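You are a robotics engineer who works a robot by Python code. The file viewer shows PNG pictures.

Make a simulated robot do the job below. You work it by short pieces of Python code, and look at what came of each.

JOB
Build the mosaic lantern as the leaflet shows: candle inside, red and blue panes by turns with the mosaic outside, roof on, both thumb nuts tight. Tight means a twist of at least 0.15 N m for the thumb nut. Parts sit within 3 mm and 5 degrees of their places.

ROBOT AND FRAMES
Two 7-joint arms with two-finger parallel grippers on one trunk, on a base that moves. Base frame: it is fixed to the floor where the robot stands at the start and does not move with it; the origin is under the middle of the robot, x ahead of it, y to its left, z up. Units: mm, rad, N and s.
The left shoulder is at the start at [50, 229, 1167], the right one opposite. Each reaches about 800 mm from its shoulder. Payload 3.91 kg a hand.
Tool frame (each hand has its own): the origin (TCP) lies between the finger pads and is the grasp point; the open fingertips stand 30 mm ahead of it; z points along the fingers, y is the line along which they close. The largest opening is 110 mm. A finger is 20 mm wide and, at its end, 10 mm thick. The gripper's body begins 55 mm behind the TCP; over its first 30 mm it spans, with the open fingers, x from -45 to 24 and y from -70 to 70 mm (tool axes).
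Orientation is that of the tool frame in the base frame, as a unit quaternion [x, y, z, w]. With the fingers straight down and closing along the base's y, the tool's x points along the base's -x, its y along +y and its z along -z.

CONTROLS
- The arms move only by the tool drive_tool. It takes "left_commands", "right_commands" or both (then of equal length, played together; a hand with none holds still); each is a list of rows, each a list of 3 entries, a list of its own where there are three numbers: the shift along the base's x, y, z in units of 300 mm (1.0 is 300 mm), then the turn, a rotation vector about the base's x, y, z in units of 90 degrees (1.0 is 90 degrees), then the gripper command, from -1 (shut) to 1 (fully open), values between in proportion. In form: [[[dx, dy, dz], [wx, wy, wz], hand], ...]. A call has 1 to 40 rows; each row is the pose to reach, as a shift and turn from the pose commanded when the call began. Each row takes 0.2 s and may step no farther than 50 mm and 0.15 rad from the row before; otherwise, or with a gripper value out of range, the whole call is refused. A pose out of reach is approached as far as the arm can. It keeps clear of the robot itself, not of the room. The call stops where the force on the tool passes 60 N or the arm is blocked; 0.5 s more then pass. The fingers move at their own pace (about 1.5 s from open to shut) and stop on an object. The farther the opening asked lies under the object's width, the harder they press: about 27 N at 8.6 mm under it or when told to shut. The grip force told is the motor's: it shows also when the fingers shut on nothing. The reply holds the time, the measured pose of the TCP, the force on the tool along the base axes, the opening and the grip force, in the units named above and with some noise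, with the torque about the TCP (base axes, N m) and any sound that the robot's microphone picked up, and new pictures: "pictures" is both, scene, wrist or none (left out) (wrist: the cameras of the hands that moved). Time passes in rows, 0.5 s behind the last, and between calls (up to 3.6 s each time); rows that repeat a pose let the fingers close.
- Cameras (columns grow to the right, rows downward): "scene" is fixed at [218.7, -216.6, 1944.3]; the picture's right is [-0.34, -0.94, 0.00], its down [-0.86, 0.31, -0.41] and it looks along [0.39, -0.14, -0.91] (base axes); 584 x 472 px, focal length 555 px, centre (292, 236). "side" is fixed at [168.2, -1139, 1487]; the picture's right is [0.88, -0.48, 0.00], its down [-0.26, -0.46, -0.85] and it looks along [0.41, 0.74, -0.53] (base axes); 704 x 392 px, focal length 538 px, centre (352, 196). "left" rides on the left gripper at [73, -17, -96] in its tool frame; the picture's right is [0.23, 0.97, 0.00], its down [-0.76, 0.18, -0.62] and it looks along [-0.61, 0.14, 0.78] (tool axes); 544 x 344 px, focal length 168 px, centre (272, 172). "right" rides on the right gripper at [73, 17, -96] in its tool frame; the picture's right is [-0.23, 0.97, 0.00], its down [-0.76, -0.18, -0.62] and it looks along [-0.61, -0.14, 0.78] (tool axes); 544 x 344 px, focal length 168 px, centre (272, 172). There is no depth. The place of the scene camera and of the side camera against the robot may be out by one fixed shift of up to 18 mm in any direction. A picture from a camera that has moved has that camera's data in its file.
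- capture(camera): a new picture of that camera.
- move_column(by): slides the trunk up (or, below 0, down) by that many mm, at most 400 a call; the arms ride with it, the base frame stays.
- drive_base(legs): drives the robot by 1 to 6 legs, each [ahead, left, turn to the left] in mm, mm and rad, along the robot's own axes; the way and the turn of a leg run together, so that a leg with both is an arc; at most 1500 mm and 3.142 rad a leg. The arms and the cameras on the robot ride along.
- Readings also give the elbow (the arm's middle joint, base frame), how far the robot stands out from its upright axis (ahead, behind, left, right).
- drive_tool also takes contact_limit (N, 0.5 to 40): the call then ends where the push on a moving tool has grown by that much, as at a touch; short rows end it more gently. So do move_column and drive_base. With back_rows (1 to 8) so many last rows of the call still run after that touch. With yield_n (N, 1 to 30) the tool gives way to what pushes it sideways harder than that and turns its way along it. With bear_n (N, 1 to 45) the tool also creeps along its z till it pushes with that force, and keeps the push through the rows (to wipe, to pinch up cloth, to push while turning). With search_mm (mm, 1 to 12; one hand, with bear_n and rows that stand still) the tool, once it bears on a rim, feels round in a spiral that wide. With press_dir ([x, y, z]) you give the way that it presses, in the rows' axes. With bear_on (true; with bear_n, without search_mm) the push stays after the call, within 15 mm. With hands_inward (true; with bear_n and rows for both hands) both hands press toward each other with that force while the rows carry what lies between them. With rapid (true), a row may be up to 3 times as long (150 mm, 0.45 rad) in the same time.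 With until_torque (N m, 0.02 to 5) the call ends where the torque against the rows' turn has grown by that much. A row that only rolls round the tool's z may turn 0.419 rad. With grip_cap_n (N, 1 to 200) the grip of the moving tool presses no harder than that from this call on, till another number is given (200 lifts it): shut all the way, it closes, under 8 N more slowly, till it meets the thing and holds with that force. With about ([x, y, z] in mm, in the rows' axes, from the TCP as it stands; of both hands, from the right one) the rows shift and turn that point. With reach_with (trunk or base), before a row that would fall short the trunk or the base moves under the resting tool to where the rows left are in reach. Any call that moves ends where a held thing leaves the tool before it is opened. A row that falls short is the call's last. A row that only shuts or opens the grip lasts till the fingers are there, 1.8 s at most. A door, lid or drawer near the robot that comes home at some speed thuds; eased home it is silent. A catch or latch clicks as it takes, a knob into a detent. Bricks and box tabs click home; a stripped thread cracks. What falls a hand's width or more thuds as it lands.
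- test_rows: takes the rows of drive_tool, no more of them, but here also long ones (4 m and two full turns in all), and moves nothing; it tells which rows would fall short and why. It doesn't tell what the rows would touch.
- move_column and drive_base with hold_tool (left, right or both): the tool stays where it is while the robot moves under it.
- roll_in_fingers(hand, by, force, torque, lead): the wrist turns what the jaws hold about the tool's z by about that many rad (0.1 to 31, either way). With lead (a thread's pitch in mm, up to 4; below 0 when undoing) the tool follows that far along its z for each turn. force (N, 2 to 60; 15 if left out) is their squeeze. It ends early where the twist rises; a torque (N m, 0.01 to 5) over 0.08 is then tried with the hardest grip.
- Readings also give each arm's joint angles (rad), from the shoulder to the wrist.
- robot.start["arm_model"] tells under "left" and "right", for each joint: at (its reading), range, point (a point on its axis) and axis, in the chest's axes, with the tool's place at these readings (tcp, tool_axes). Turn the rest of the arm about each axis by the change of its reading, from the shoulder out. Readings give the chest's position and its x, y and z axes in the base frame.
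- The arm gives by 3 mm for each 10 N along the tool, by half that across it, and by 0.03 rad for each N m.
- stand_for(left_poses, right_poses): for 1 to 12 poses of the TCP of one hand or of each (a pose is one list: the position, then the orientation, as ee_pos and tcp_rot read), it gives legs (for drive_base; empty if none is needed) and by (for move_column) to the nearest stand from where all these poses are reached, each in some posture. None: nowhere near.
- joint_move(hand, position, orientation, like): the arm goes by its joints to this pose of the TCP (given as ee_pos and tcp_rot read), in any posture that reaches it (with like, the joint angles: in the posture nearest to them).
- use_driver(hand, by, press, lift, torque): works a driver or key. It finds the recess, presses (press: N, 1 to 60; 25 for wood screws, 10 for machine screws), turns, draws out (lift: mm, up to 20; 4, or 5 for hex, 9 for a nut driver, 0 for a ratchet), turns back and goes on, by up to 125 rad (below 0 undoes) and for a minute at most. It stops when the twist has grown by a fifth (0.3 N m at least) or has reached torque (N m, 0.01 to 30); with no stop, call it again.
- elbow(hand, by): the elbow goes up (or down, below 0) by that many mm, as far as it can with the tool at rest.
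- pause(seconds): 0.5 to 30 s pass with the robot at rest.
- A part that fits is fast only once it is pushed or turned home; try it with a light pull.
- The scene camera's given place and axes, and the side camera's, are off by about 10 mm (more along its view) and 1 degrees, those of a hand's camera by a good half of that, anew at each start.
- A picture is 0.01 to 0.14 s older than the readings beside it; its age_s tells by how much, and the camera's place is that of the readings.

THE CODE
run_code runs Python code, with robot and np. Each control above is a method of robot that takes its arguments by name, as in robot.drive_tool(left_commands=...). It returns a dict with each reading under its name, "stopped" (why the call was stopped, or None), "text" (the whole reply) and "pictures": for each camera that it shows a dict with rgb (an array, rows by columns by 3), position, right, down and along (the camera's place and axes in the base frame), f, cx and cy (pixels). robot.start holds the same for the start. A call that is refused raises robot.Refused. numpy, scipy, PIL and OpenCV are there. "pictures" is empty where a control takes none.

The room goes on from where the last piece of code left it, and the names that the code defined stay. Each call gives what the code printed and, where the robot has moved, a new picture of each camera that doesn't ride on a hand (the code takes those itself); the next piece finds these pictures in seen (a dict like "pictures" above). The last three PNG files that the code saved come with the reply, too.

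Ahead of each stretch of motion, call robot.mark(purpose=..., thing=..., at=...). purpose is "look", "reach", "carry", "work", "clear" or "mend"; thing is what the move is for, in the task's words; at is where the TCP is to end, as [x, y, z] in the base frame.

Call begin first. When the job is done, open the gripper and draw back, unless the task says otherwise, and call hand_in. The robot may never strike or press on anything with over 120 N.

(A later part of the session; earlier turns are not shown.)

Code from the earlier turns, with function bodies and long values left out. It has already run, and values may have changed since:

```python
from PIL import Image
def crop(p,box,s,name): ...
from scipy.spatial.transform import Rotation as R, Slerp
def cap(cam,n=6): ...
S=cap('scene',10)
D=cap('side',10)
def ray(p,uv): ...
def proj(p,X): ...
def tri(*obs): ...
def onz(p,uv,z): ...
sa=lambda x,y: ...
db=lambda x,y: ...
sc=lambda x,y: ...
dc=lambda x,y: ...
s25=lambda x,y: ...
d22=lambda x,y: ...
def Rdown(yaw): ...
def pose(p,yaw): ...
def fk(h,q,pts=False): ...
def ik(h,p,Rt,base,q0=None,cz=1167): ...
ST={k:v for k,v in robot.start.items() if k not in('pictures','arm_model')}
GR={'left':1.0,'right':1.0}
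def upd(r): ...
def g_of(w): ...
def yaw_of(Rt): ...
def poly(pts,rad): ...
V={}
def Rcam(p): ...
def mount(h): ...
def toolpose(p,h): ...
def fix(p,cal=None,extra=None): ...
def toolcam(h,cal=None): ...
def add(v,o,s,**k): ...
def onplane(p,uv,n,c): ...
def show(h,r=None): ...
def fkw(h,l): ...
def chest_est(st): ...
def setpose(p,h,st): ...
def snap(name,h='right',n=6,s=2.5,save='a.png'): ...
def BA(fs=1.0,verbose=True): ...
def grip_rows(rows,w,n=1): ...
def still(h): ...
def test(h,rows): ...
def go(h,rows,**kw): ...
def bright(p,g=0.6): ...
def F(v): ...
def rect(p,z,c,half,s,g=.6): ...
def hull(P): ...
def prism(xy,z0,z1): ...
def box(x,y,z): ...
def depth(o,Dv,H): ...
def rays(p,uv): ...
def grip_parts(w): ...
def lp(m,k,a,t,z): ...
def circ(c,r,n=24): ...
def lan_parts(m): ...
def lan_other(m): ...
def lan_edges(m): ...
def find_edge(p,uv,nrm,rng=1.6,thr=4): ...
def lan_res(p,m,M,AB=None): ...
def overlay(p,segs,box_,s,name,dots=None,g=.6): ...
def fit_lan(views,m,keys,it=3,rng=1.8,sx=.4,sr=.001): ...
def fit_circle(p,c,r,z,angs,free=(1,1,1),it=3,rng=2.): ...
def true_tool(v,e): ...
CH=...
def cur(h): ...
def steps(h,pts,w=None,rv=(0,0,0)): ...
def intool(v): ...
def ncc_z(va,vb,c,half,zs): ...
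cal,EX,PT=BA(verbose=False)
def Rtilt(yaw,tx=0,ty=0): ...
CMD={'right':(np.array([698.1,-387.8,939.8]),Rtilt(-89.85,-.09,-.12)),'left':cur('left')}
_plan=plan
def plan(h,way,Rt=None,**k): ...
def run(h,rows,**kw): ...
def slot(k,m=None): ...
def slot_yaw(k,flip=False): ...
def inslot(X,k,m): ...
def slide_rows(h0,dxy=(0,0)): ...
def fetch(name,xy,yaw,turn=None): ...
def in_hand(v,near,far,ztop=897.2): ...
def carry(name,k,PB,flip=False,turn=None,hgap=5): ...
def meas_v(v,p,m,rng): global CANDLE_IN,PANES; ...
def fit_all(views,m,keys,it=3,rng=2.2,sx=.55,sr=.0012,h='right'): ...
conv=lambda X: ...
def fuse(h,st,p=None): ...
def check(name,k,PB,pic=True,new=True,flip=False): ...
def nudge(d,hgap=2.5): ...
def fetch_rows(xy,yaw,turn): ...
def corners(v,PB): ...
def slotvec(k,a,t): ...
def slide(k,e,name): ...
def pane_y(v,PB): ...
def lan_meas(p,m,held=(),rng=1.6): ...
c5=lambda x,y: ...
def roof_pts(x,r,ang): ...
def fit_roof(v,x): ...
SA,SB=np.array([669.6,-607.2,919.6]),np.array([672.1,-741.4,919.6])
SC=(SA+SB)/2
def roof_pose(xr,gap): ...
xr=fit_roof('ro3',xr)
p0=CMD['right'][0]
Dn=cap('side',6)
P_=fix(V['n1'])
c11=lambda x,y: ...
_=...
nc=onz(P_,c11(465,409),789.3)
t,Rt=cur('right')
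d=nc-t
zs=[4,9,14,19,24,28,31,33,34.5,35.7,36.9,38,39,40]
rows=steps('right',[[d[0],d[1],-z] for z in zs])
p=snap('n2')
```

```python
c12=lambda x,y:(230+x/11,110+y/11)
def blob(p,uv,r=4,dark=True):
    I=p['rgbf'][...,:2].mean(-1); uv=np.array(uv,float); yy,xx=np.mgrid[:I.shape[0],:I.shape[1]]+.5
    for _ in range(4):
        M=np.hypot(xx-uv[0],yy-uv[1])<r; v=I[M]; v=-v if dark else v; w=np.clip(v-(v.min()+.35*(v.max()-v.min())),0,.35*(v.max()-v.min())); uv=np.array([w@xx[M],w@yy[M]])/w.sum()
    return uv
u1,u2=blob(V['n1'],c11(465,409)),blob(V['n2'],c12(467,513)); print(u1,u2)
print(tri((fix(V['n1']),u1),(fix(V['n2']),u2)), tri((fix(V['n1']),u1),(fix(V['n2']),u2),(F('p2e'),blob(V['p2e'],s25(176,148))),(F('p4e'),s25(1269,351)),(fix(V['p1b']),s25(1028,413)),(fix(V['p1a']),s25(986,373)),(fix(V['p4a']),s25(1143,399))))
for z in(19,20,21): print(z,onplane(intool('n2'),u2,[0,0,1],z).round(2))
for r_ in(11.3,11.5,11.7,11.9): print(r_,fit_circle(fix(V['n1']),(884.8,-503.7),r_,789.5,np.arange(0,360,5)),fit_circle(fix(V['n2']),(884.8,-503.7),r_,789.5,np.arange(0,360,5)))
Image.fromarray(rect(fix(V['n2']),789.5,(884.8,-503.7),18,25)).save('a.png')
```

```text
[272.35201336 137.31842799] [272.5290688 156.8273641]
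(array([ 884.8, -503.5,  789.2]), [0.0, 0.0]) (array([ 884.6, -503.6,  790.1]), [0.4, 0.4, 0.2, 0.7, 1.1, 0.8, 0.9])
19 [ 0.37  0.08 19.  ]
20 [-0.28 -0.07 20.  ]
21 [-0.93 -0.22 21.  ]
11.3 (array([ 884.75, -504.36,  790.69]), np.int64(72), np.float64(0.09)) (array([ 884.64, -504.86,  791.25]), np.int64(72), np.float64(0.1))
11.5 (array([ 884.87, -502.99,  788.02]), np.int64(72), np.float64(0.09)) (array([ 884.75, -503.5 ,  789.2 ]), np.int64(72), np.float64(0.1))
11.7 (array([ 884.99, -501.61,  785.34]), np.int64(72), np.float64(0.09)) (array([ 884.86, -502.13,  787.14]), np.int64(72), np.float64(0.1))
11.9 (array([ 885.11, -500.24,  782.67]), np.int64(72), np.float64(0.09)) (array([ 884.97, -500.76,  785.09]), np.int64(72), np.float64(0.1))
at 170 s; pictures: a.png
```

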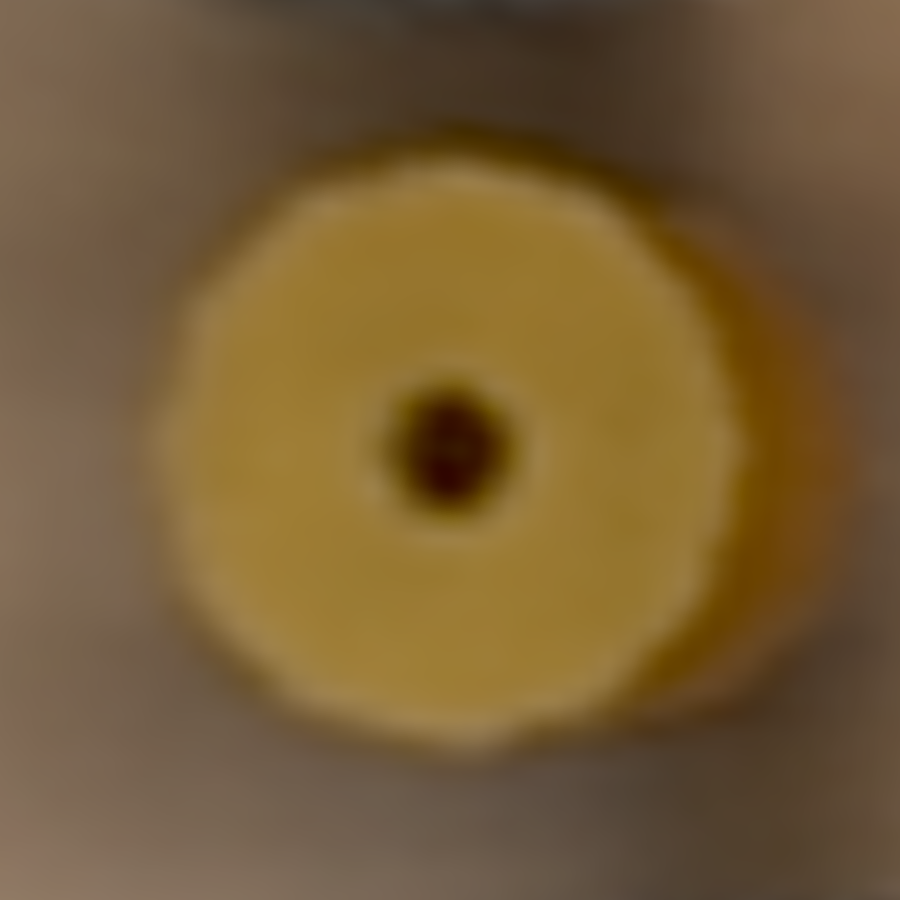

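```python
go('right',grip_rows(steps('right',[[0,0,.7]]),0,2))
p=snap('n3',save=None); print(onplane(intool('n3'),blob(p,u2),[0,0,1],cur('right')[0][2]-789.8).round(2)); ZG=cur('right')[0][2]
assert 19<ST['right_width']<25
robot.mark(purpose='carry',thing='first thumb nut',at=[SB[0],SB[1],952])
p0=CMD['right'][0]
rows=plan('right',[[p0[0],p0[1],900],[800,-610,1000],[SB[0],SB[1],1000],[SB[0],SB[1],977]],Rdown(-35),turn=227,rad=[50,60,20],rspan=(.13,.97),acc=4,v=34,wv=.145)
print(len(rows)); go('right',rows)
p=snap('n4'); crop(bright(p),(230,100,320,190),11,'b.png'); Dn=cap('side',6); crop(bright(Dn),(490,240,570,330),11,'c.png')
```

```text
err [-0.08 -0.84  0.29] [ 0.02 -0.02  0.08]
right t 170.6 pos [ 884.9 -504.6  810.5] ee [884.8, -504.7, 810.7] yaw 98.10 tilt [0.03 0.02] F [0.3, 0.1, 0.0] T [0.01, -0.02, 0.02] w 21.7 gf 26.9 q [1.14, 0.756, -1.325, 0.937, -1.789, 1.342, 1.782] chest [261.7, -216.2, 1168.7] stopped None
[-0.32 -0.22 20.71]
37
37 right hand would fall short: row 28, 29, 30, 31, 32, 33, 34, 35, 36, 37 (row 28: joint 7 at its end (1 is at the shoulder); short by 3.0 mm and 1.693 rad; another posture of the arm reaches the last pose; with reach_with the robot looks for a place from which the rows are in reach)
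Traceback (most recent call last):
  File "code72", line 8, in <module>
    print(len(rows)); go('right',rows)
                      ~~^^^^^^^^^^^^^^
  File "code20", line 9, in go
    assert test(h,rows),'rows fall short'
           ~~~~^^^^^^^^
AssertionError: rows fall short
at 171 s; pictures: scene, side
```

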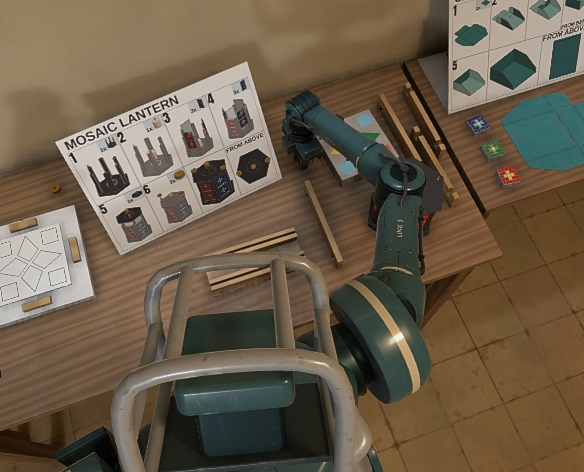

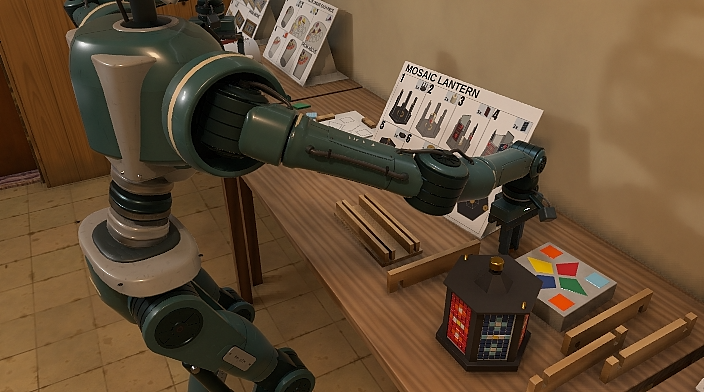

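```python
def unwrap(rows):
    out=[];prev=np.zeros(3)
    for a,b,g in rows:
        b=np.array(b); n=np.linalg.norm(b)
        if n>1e-6: b=min([b,b*(1-4/n),b*(1+4/n)],key=lambda c:np.linalg.norm(c-prev))
        out.append([a,b.tolist(),g]); prev=b
    return out
def plan(h,way,Rt=None,**k):
    k.setdefault('start',CMD[h]); return unwrap(_plan(h,way,Rt,**k))
rows=plan('right',[[p0[0],p0[1],900],[800,-610,1000],[SB[0],SB[1],1000],[SB[0],SB[1],977]],Rdown(-35),turn=227,rad=[50,60,20],rspan=(.13,.97),acc=4,v=34,wv=.145)
go('right',rows)
p=snap('n4'); crop(bright(p),(230,100,320,190),11,'b.png'); Dn=cap('side',6); crop(bright(Dn),(490,240,570,330),11,'c.png')
```

```text
err [-0.07 -0.63  0.69] [-0.15 -0.04 -0.11]
right t 178.5 pos [ 672.  -742.   977.7] ee [671.8, -741.7, 977.9] yaw -35.11 tilt [ 0.04 -0.15] F [0.2, -0.1, -0.6] T [0.0, -0.03, 0.0] w 21.7 gf 27.1 q [1.281, 1.766, -1.34, 1.642, -1.522, 1.513, -2.464] chest [261.7, -216.2, 1168.2] stopped None
at 178 s; pictures: scene, side, a.png, b.png, c.png
```

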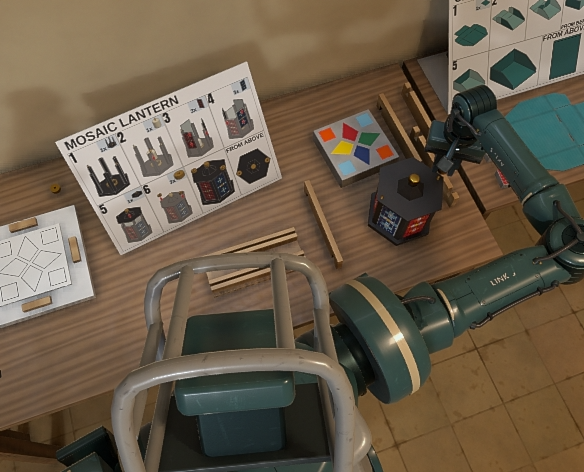

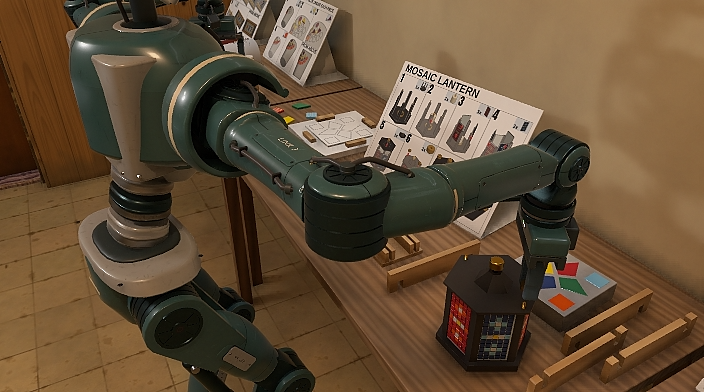

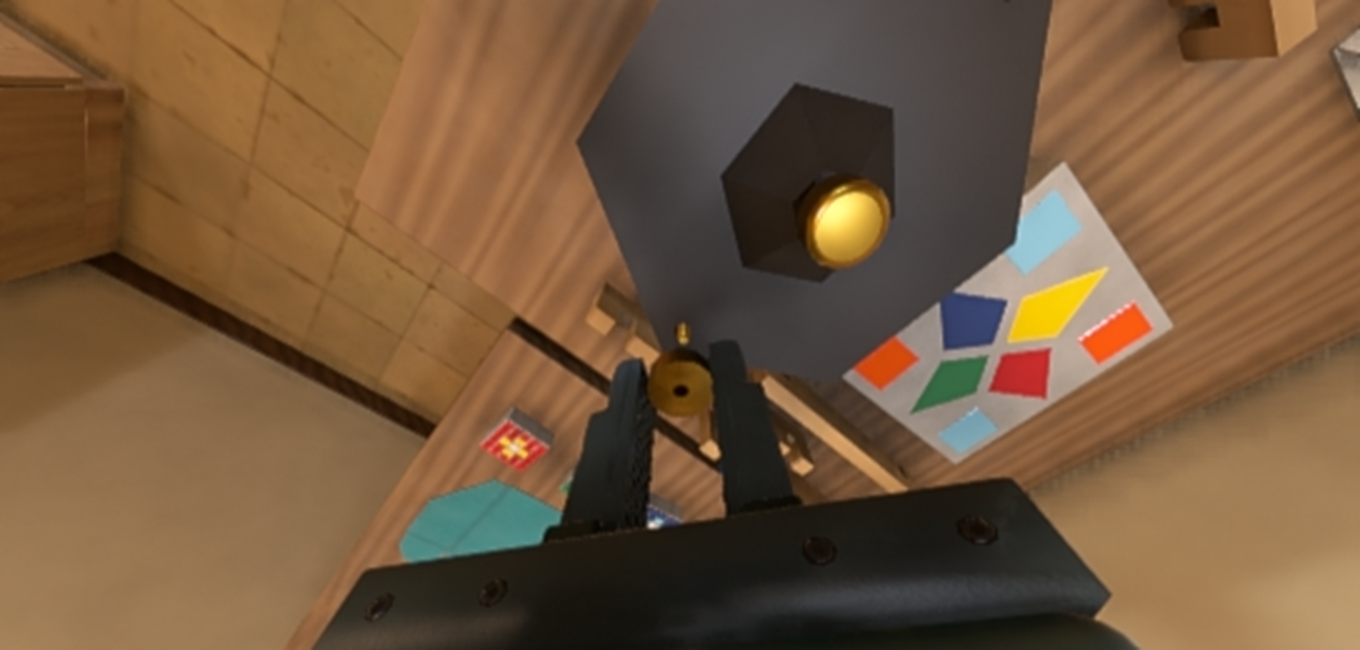

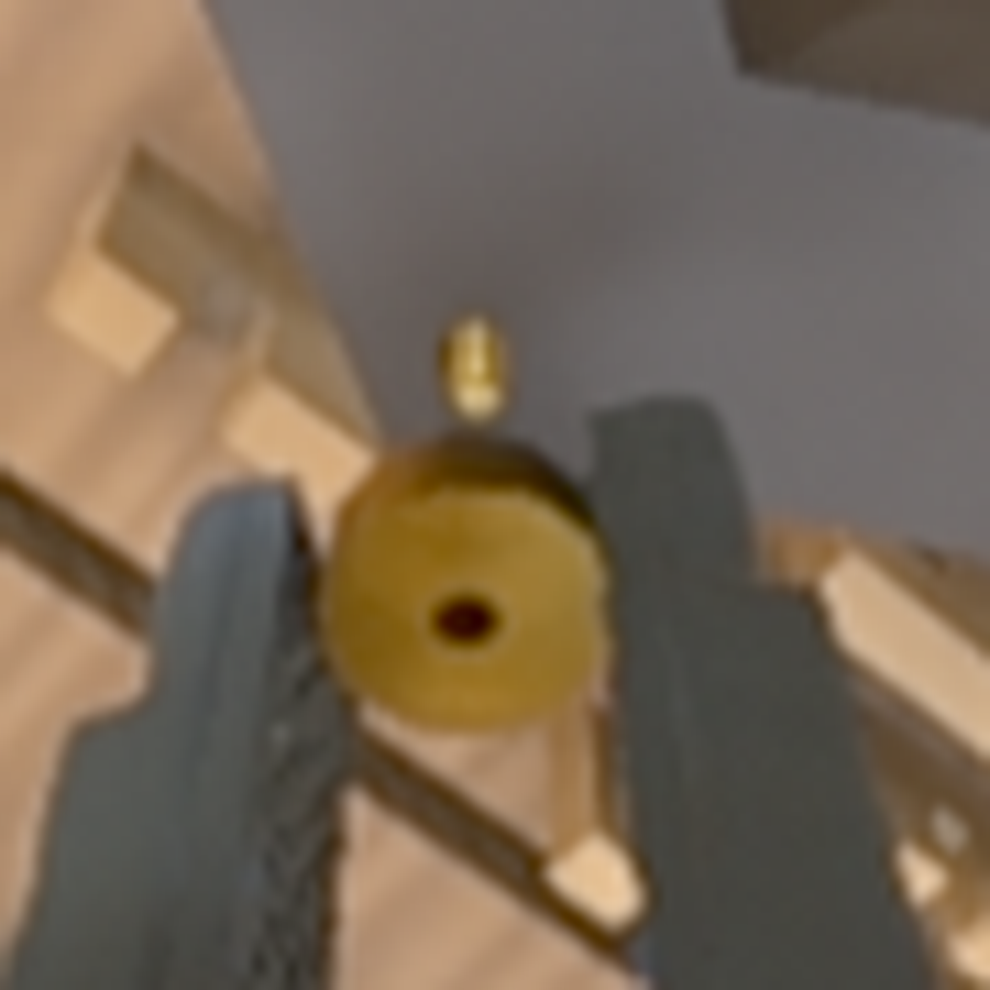

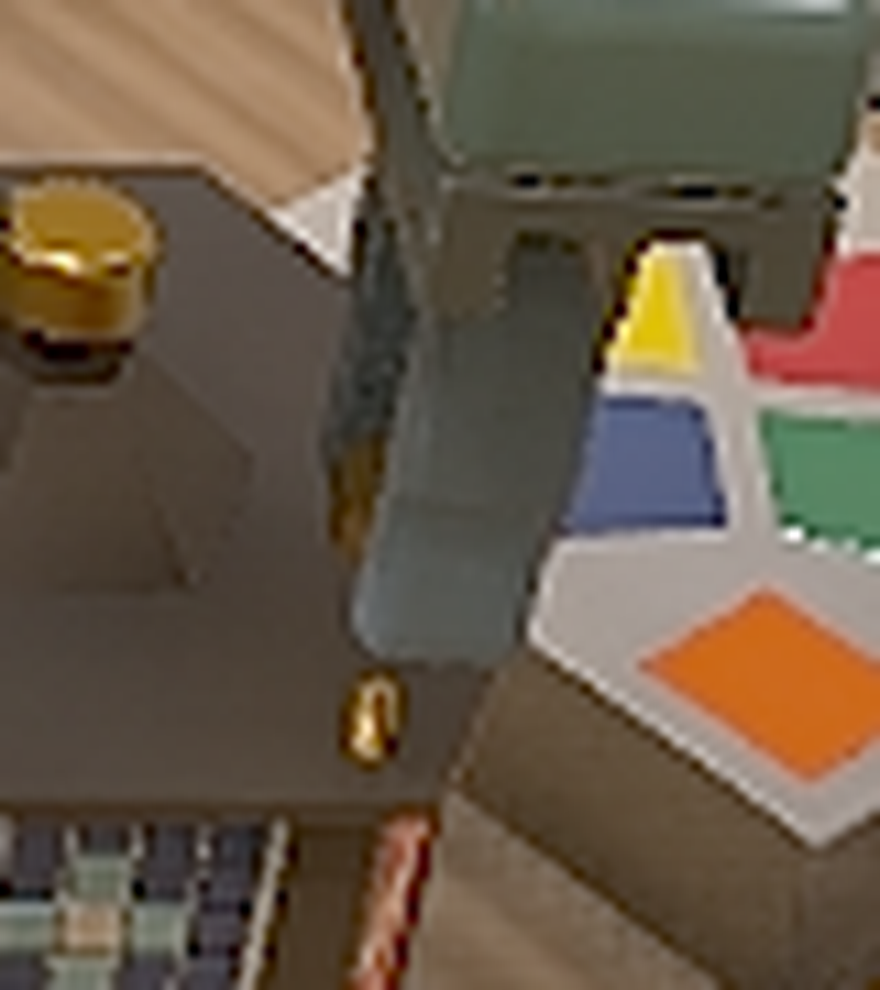

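```python
t,Rt=cur('right'); P_=intool('n4')
nut=onplane(P_,blob(V['n4'],c11(465,621)),[0,0,1],20.7); st=onplane(P_,c11(479,401),[0,0,1],t[2]-919.6); print(nut.round(2),st.round(2),(t+Rt.apply(st)).round(2))
x0=np.r_[Rt.inv().apply(np.r_[SC[:2],911.5]-t),(Rt.inv()*Rdown(91.1)).as_rotvec()]
xw=fit_roof('n4',x0); hB=roof_pts(xw,67.1,0)[0]; print('hole in tool',hB.round(2),(t+Rt.apply(hB)).round(2))
foot=np.r_[nut[:2],32.8]; print('shift by stud',Rt.apply(st-foot).round(2),'by hole',Rt.apply(hB-foot).round(2),'by readings',(SB-t-Rt.apply(foot)).round(2),'cmd',CMD['right'][0])
```

```text
[-0.31 -0.29 20.7 ] [-1.06  0.78 58.09] [ 673.39 -742.16  919.6 ]
roof [39.34 54.14 65.16] [-2.5000e-01 -4.0000e-02 -1.2609e+02] 86 rms 0.19
hole in tool [-0.19 -0.09 65.39] [ 672.18 -742.39  912.3 ]
shift by stud [  1.25   0.37 -25.29] by hole [  0.04   0.15 -32.59] by readings [ -0.04   1.13 -25.29] cmd [ 672.08956974 -741.49502614  977.10371459]
at 178 s; pictures: none, as the robot has not moved
```

```python
zs=[4,9,14,18,21,23,24.3,25.5,26.5,27.5,28.5,29.5,30.5,31.5,32.5]
r=go('right',steps('right',[[.65,.25,-z] for z in zs]),contact_limit=3)
p=snap('n5'); crop(bright(p),(230,100,320,190),11,'b.png')
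def roofcheck(v,h='right',ang=0):
    t,Rt=cur(h); x0=np.r_[Rt.inv().apply(np.r_[SC[:2],912]-t),(Rt.inv()*Rdown(RYAW)).as_rotvec()]
    xw=fit_roof(v,x0); hB=roof_pts(xw,67.1,ang)[0]; print('hole in tool',hB.round(2),'world',(t+Rt.apply(hB)).round(2),'roof yaw %.2f'%yaw_of(Rt*R.from_rotvec(xw[3:]))); return xw
RYAW=91.1
xw=roofcheck('n5'); print(onplane(intool('n5'),blob(V['n5'],c11(465,621)),[0,0,1],20.7))
```

```text
right t 181.7 pos [ 672.5 -741.2  947.7] ee [673.3, -741.3, 947.6] yaw -35.09 tilt [ 0.02 -0.13] F [0.1, -1.3, 0.7] T [0.0, -0.01, -0.01] w 21.7 gf 27.0 q [1.237, 1.758, -1.395, 1.641, -1.522, 1.415, -2.461] chest [261.6, -216.2, 1168.2] stopped stopped in row 13 (right hand): the force on the tool changed by as much as was asked; the commanded pose now lies on the row's line, as far along as the tool got
roof [38.82 53.39 35.74] [  -0.16    0.44 -125.88] 79 rms 0.18
hole in tool [-0.5  -0.98 35.69] world [ 672.34 -742.35  912.06] roof yaw 90.79
[-0.39951547 -0.28154035 20.7       ]
at 182 s; pictures: scene, side, a.png, b.png
```

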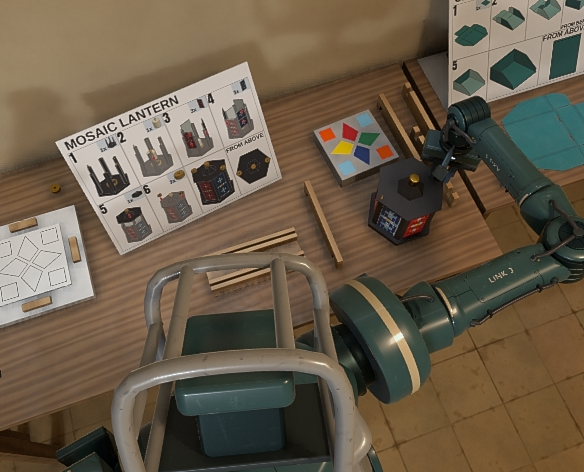

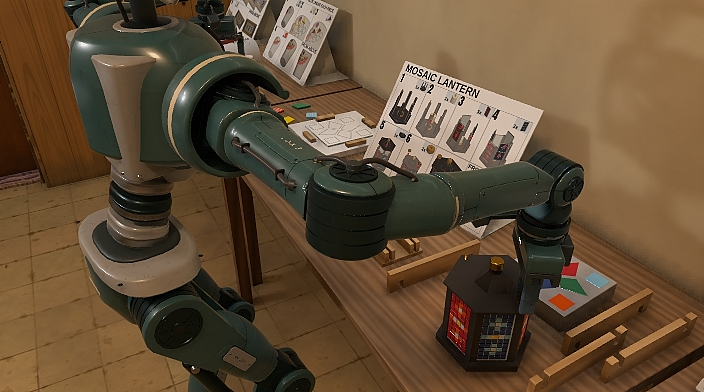

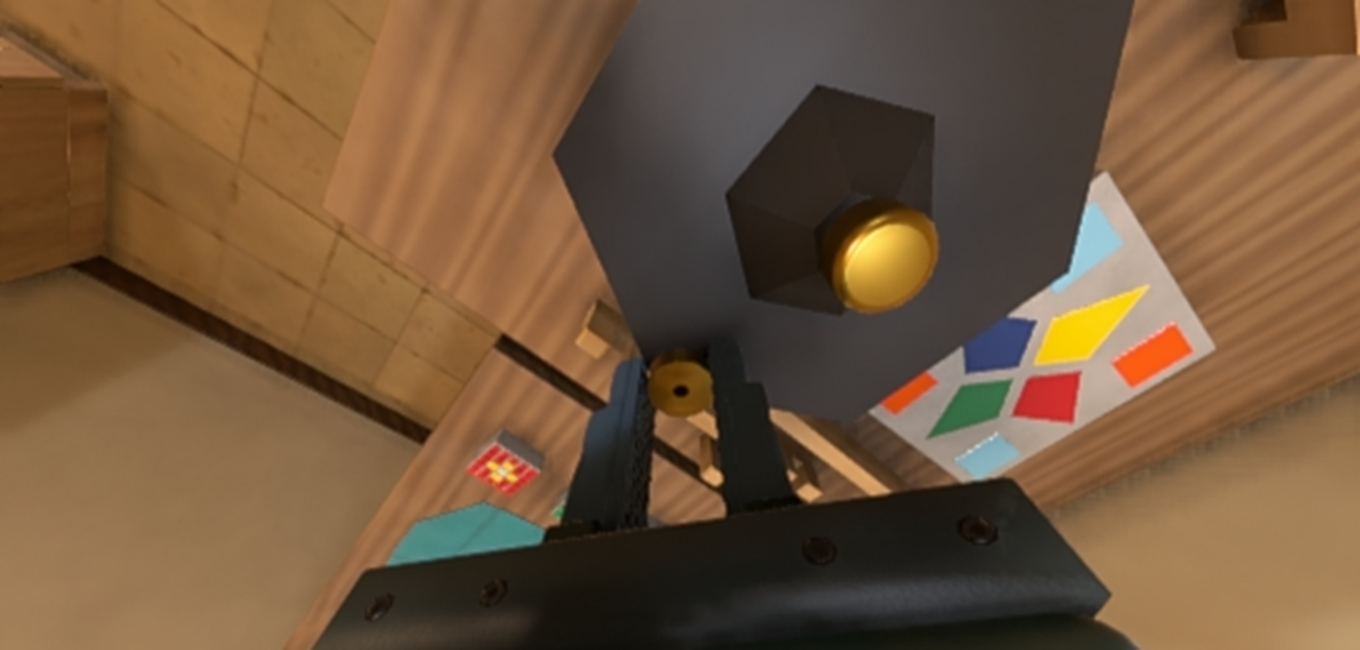

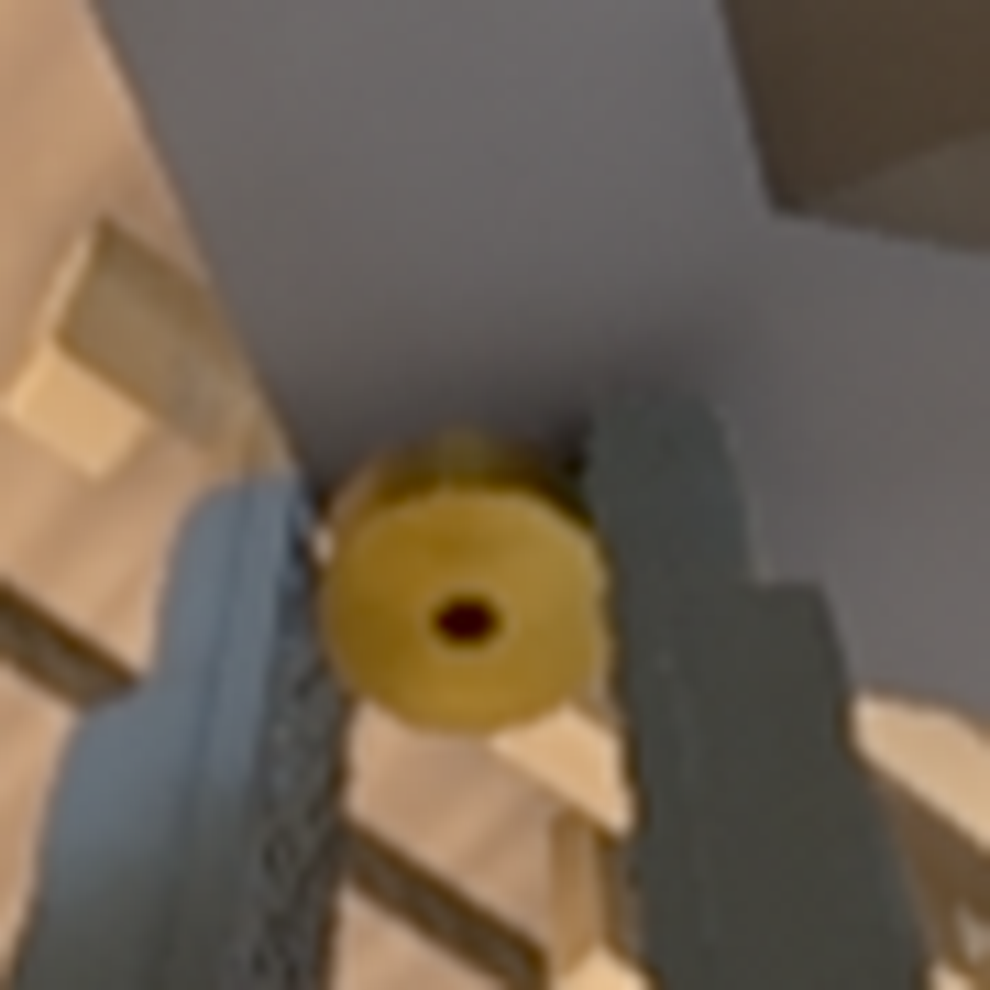

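```python
robot.mark(purpose='work',thing='first thumb nut',at=[672.5,-741.3,944])
def roll(h,**k):
    r=upd(robot.roll_in_fingers(hand=h,**k)); CMD[h]=cur(h); GR[h]=g_of(ST[h+'_width']); show(h)
    print([l for l in r['text'].split('\n') if not l.startswith(('t:','left_','right_','trunk','robot x','stands','chest'))]); return r
r=roll('right',by=31,force=15,torque=0.25,lead=0.8)
p=snap('n6'); crop(bright(p),(230,100,320,190),11,'b.png'); Dn=cap('side',6); crop(bright(Dn),(490,250,570,340),11,'c.png')
xw=roofcheck('n6')
```

```text
right t 243.2 pos [ 672.1 -741.4  944.7] ee [672.7, -741.5, 945.2] yaw 137.03 tilt [-0.11 -0.46] F [-0.2, 0.5, -0.3] T [0.01, -0.01, -0.03] w 34.4 gf 0.0 q [0.206, 1.929, -0.7, 1.642, -1.222, 1.098, 0.759] chest [261.6, -216.2, 1168.2] stopped the twist at the wrist rose to the torque asked for
['fingers rolled: 25.953', 'strokes: 11', 'stopped: the twist at the wrist rose to the torque asked for']
roof [-45.79 -47.54  32.39] [-0.28 -2.48 45.78] 59 rms 0.28
hole in tool [ 0.94  0.54 34.87] world [ 672.4  -742.72  909.83] roof yaw 91.21
at 243 s; pictures: scene, side, a.png, b.png, c.png
```

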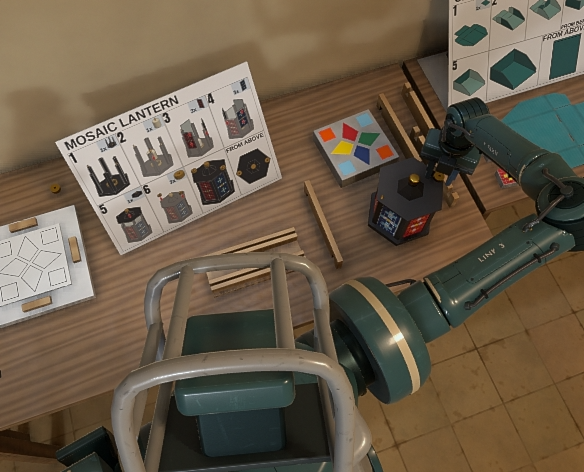

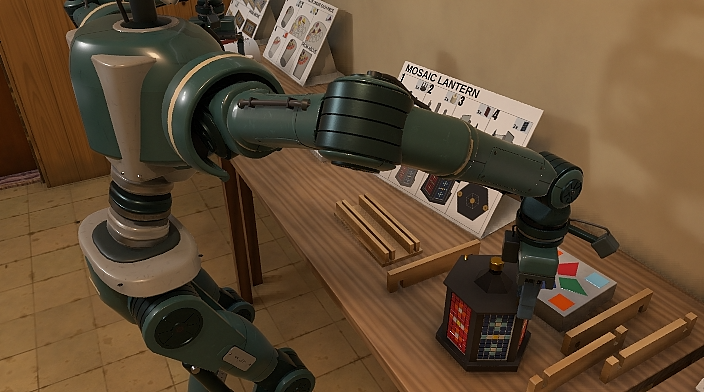

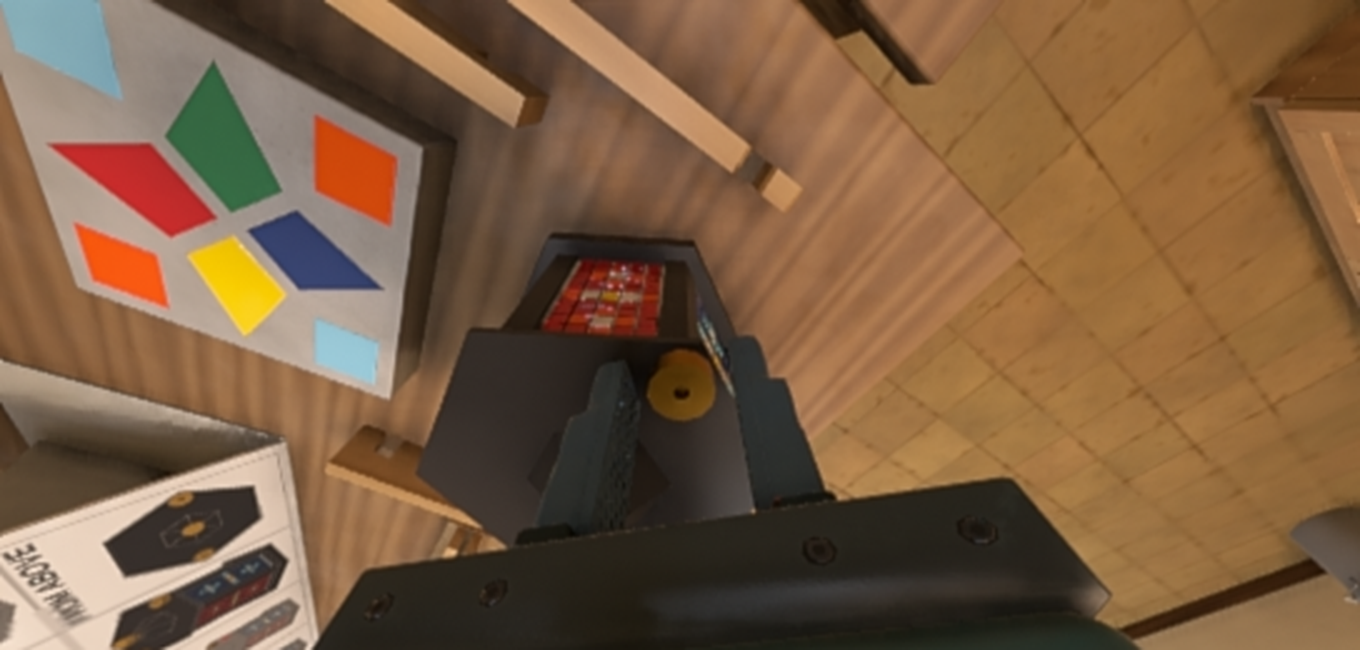

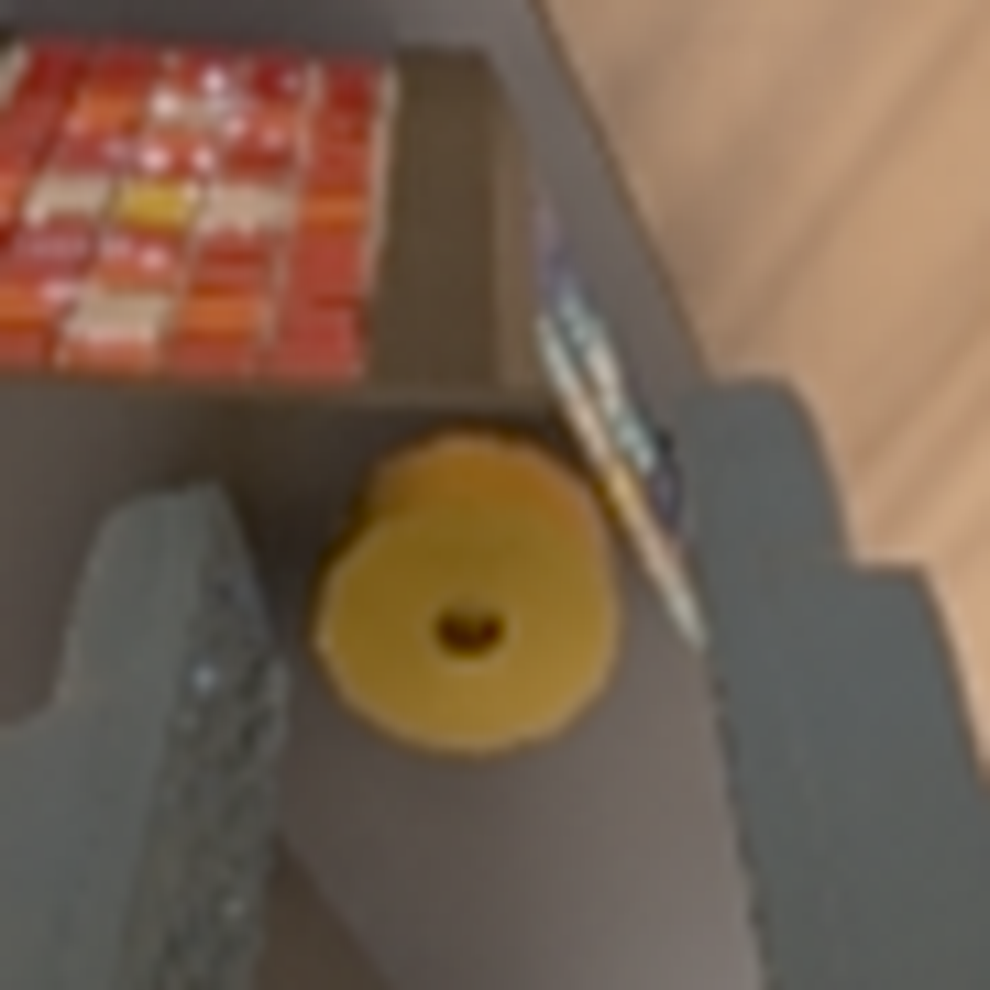

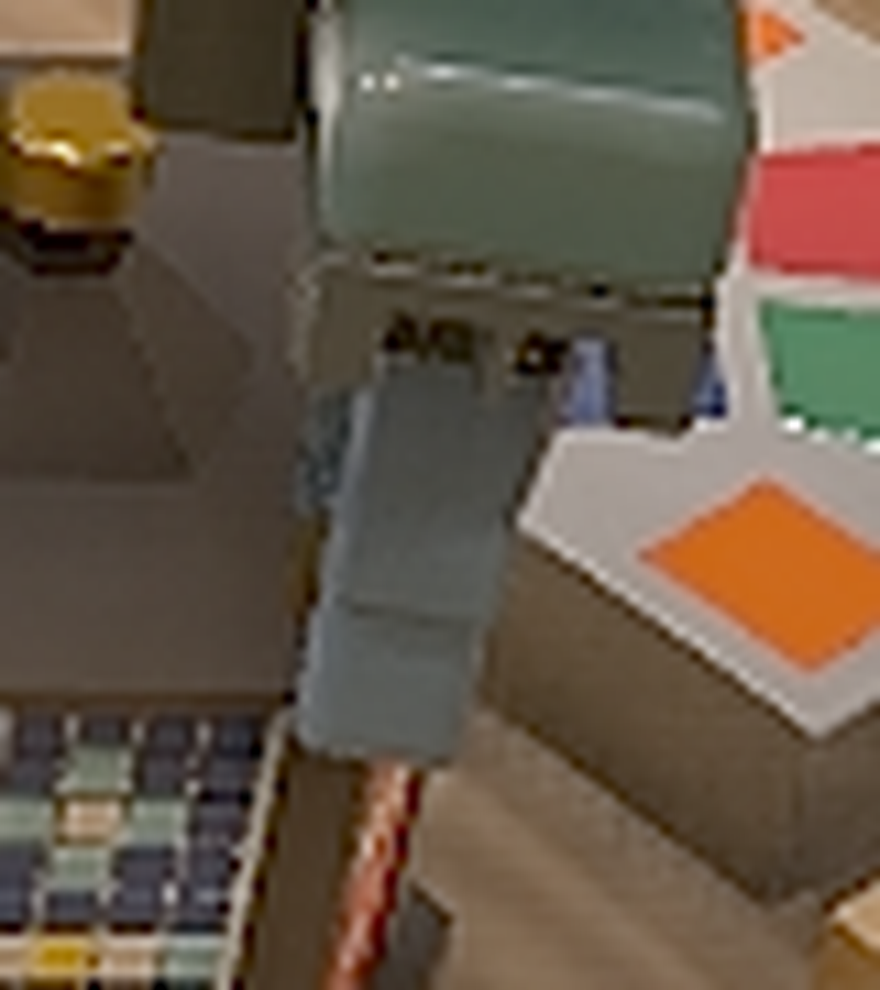

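```python
print('nut top',fit_circle(fix(V['n6']),(672,-741.4),11.45,924,np.r_[30:230:5]),'| n5',fit_circle(fix(V['n5']),(672.5,-741.4),11.45,927,np.r_[-100:10:5,80:190:5]))
Sf=fix(S); uL=blob(S,s25(139,467),2); NL=onz(Sf,uL,789.5); print(uL,NL,'check',onz(Sf,blob(S,s25(752,402),2),789.5))
print({k:PT[k].round() for k in('leafTL','leafBL','leafTR')},'table back',onz(Sf,s25(60,425),777),'board',onz(Sf,s25(186,514),800))
crop(bright(S),(0,120,130,260),8,'a.png')
qL=[1.3,0.5,-1.5,1.0,-1.6,1.4,-1.0]
for base in [(300,-120,-30),(300,-150,-35),(310,-120,-25),(320,-215,-40),(300,-60,-20),(320,-100,-20)]:
    print(base,ik('left',[NL[0],NL[1],810],Rdown(0),base,qL),ik('left',[NL[0],NL[1],810],Rdown(0),base,qL,1080),'stud',ik('left',[669.6,-607.2,946],Rdown(-60),base,qL))
qR=[1.3,0.5,-1.5,1.0,-1.6,1.4,-1.5]
for base in [(300,250,30),(320,250,25),(300,200,40)]:
    print(base,ik('right',[NL[0],NL[1],810],Rdown(0),base,qR))
```

```text
nut top (array([ 671.79, -741.21,  925.17]), np.int64(40), np.float64(0.09)) | n5 (array([ 673.43, -742.17,  925.39]), np.int64(41), np.float64(0.16))
[ 54.87960954 187.87960954] [1007.93366313   76.41170746  789.5       ] check [ 885.05573889 -505.25688105  789.5       ]
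{'leafTL': array([ 941.,   -5., 1036.]), 'leafBL': array([791., -33., 780.]), 'leafTR': array([1007., -421., 1041.])} table back [1091.26922193  142.02776625  777.        ] board [938.61924876  39.06974676 800.        ]
(300, -120, -30) (array([ 1.19,  0.94, -1.49,  0.82, -1.58,  1.25, -2.75]), 0.0, array([ 737.,  168., 1094.])) (array([ 1.35,  1.04, -1.47,  0.99, -1.61,  1.43, -2.68]), 0.0, array([ 734.,  192., 1043.])) stud (array([ 1.5 , -0.37, -1.57,  0.66, -1.64,  1.38, -2.63]), 90.9, array([ 636., -201., 1148.]))
(300, -150, -35) (array([ 1.13,  1.14, -1.49,  0.91, -1.51,  1.21, -2.78]), 0.0, array([ 739.,  157., 1106.])) (array([ 1.31,  1.25, -1.47,  1.07, -1.57,  1.4 , -2.72]), 0.0, array([ 730.,  180., 1051.])) stud (array([ 1.51, -0.37, -1.57,  0.53, -1.62,  1.46, -2.67]), 41.9, array([ 627., -260., 1149.]))
(310, -120, -25) (array([ 1.22,  0.81, -1.5 ,  0.77, -1.61,  1.27, -2.75]), 0.0, array([ 736.,  167., 1090.])) (array([ 1.37,  0.91, -1.48,  0.94, -1.63,  1.44, -2.68]), 0.0, array([ 733.,  192., 1040.])) stud (array([ 1.5 , -0.37, -1.57,  0.79, -1.65,  1.34, -2.59]), 115.1, array([ 651., -171., 1146.]))
(320, -215, -40) (array([ 1.07,  1.43, -1.6 ,  1.04, -1.35,  1.09, -2.89]), 0.0, array([ 744.,  125., 1136.])) (array([ 1.26,  1.54, -1.53,  1.18, -1.47,  1.32, -2.83]), 0.0, array([ 725.,  148., 1072.])) stud (array([ 1.49, -0.11, -1.55,  0.95, -1.65,  1.55, -2.43]), 0.0, array([ 705., -309., 1143.]))
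(300, -60, -20) (array([ 1.27,  0.38, -1.5 ,  0.3 , -1.61,  1.3 , -2.88]), 0.1, array([ 724.,  133., 1082.])) (array([ 1.41,  0.56, -1.51,  0.64, -1.64,  1.45, -2.71]), 0.0, array([ 730.,  184., 1038.])) stud (array([ 1.48, -0.37, -1.57,  0.87, -1.68,  1.22, -2.6 ]), 192.2, array([ 644.,  -81., 1142.]))
(320, -100, -20) (array([ 1.25,  0.64, -1.51,  0.69, -1.64,  1.29, -2.74]), 0.0, array([ 736.,  172., 1085.])) (array([ 1.39,  0.74, -1.5 ,  0.88, -1.64,  1.45, -2.65]), 0.0, array([ 736.,  199., 1038.])) stud (array([ 1.48, -0.37, -1.57,  0.9 , -1.67,  1.27, -2.56]), 157.4, array([ 664., -121., 1142.]))
(300, 250, 30) (array([ 1.2 ,  0.9 , -1.49,  0.82, -1.59,  1.26, -2.7 ]), 0.0, array([ 741.,  -27., 1093.]))
(320, 250, 25) (array([ 1.22,  0.82, -1.51,  0.86, -1.63,  1.27, -2.66]), 0.0, array([ 745.,  -39., 1090.]))
(300, 200, 40) (array([ 1.15,  1.14, -1.51,  1.04, -1.56,  1.2 , -2.54]), 0.0, array([ 765.,  -65., 1107.]))
at 243 s; pictures: a.png
```

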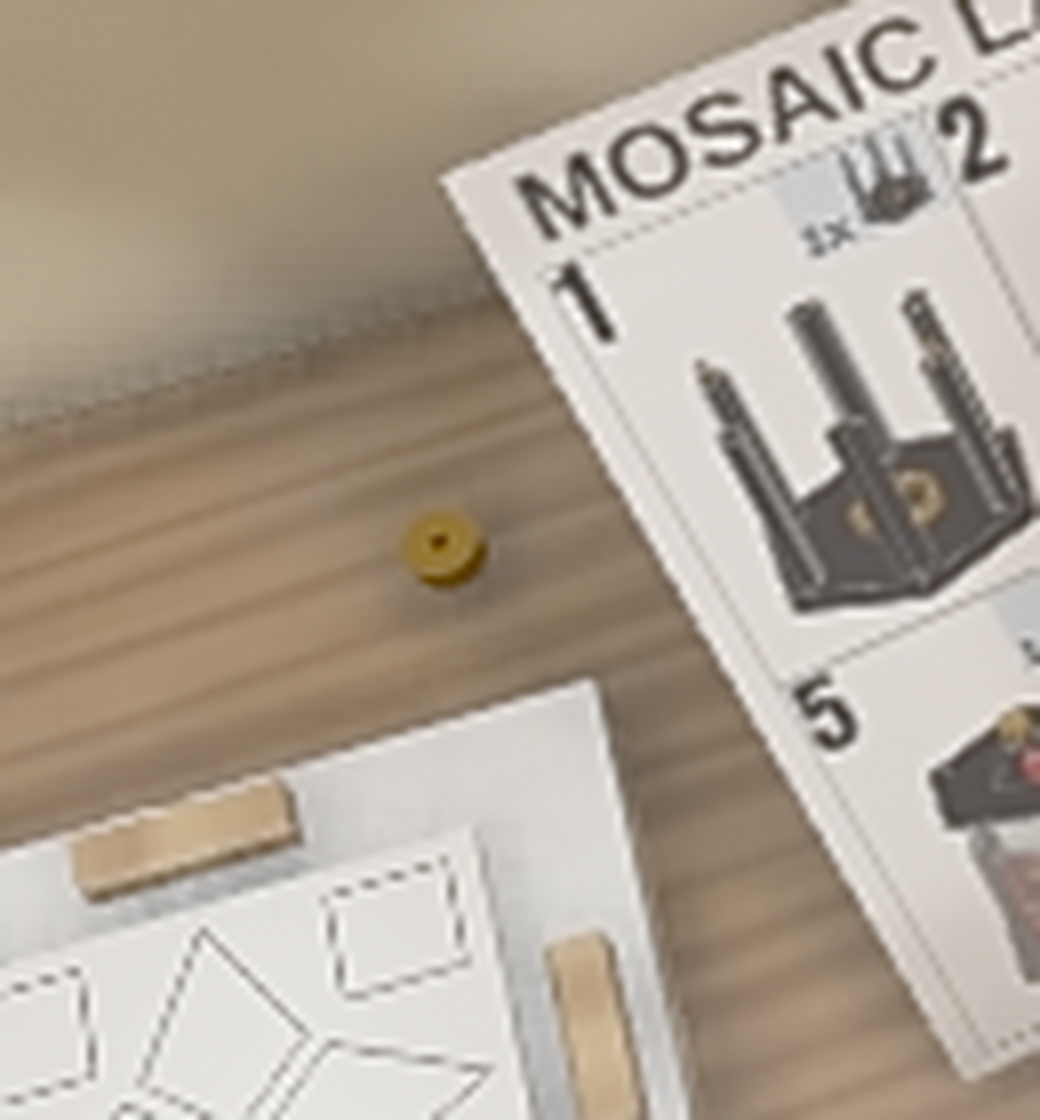

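```python
Df=fix(D); o_,Cs=CH['right']; ob=np.array([o_[0],o_[1],0]); ny=Cs[:,1]
Dn=cap('side',4); crop(bright(Dn),(60,170,340,392),4.5,'a.png')
for nme,uv,y in [('hip centre',(170,322),-165),('thigh top a',(205,300),-150),('thigh top b',(235,325),-150),('thigh top c',(262,355),-140),('pelvis front',(200,255),-90)]:
    print(nme,(Cs.T@(onplane(Df,uv,ny,ob@ny+y)-ob)).round())
# the thigh's plate, seen by the side and the hand camera
print('plate',[(Cs.T@(x[0]-ob)).round() for x in [tri((Df,(238,358)),(F('r7'),s25(205,248)))]],'hip',(Cs.T@(tri((Df,(170,322)),(F('r7'),s25(40,395)),(F('p6c'),s25(1265,408)))[0]-ob)).round())
print('table edge',onz(fix(V['p6a']),s25(300,290),777),onz(fix(V['p6a']),s25(100,45),777),onz(fix(V['ro1']),s25(1110,265),777))
for base in [(275,-185,-48),(270,-180,-50),(280,-190,-45)]:
    print(base,ik('left',[NL[0],NL[1],810],Rdown(5),base,qL),ik('left',[980,110,960],Rdown(5),base,qL),'stud',ik('left',[669.6,-607.2,946],Rdown(-30),base,qL),ik('left',[669.6,-607.2,1000],Rdown(-30),base,qL))
```

```text
hip centre [ -90. -165.  806.]
thigh top a [ -17. -150.  802.]
thigh top b [  32. -150.  706.]
thigh top c [  85. -140.  571.]
pelvis front [ 12. -90. 856.]
plate [array([  14., -182.,  649.])] hip [ -89. -168.  789.]
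table edge [ 505.76536324 -198.27863852  777.        ] [ 505.27859027 -101.84135844  777.        ] [502.62348506 -92.23121325 777.        ]
(275, -185, -48) (array([ 1.  ,  1.44, -1.6 ,  0.84, -1.2 ,  1.09, -2.91]), 0.0, array([ 739.,   97., 1133.])) (array([ 1.35,  1.75, -1.48,  1.16, -1.49,  1.48, -2.81]), 0.0, array([ 685.,  163., 1176.])) stud (array([ 1.5 ,  0.03, -1.54,  0.85, -1.65,  1.55, -2.  ]), 0.0, array([ 677., -307., 1145.])) (array([ 1.58,  0.03, -1.5 ,  0.86, -1.61,  1.63, -2.  ]), 0.0, array([ 678., -307., 1172.]))
(270, -180, -50) (array([ 0.98,  1.46, -1.63,  0.82, -1.15,  1.07, -2.93]), 0.0, array([ 740.,   92., 1136.])) (array([ 1.35,  1.78, -1.49,  1.15, -1.48,  1.47, -2.82]), 0.0, array([ 685.,  160., 1178.])) stud (array([ 1.5 ,  0.07, -1.53,  0.87, -1.65,  1.55, -2.  ]), 0.0, array([ 679., -307., 1145.])) (array([ 1.58,  0.07, -1.5 ,  0.87, -1.61,  1.63, -2.  ]), 0.0, array([ 679., -307., 1172.]))
(280, -190, -45) (array([ 1.02,  1.38, -1.56,  0.84, -1.27,  1.12, -2.89]), 0.0, array([ 737.,  103., 1127.])) (array([ 1.36,  1.69, -1.46,  1.16, -1.51,  1.49, -2.8 ]), 0.0, array([ 686.,  167., 1173.])) stud (array([ 1.5 , -0.05, -1.54,  0.8 , -1.65,  1.55, -2.03]), 0.0, array([ 669., -307., 1145.])) (array([ 1.59, -0.05, -1.5 ,  0.8 , -1.61,  1.63, -2.03]), 0.0, array([ 670., -307., 1173.]))
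at 243 s; pictures: a.png
```

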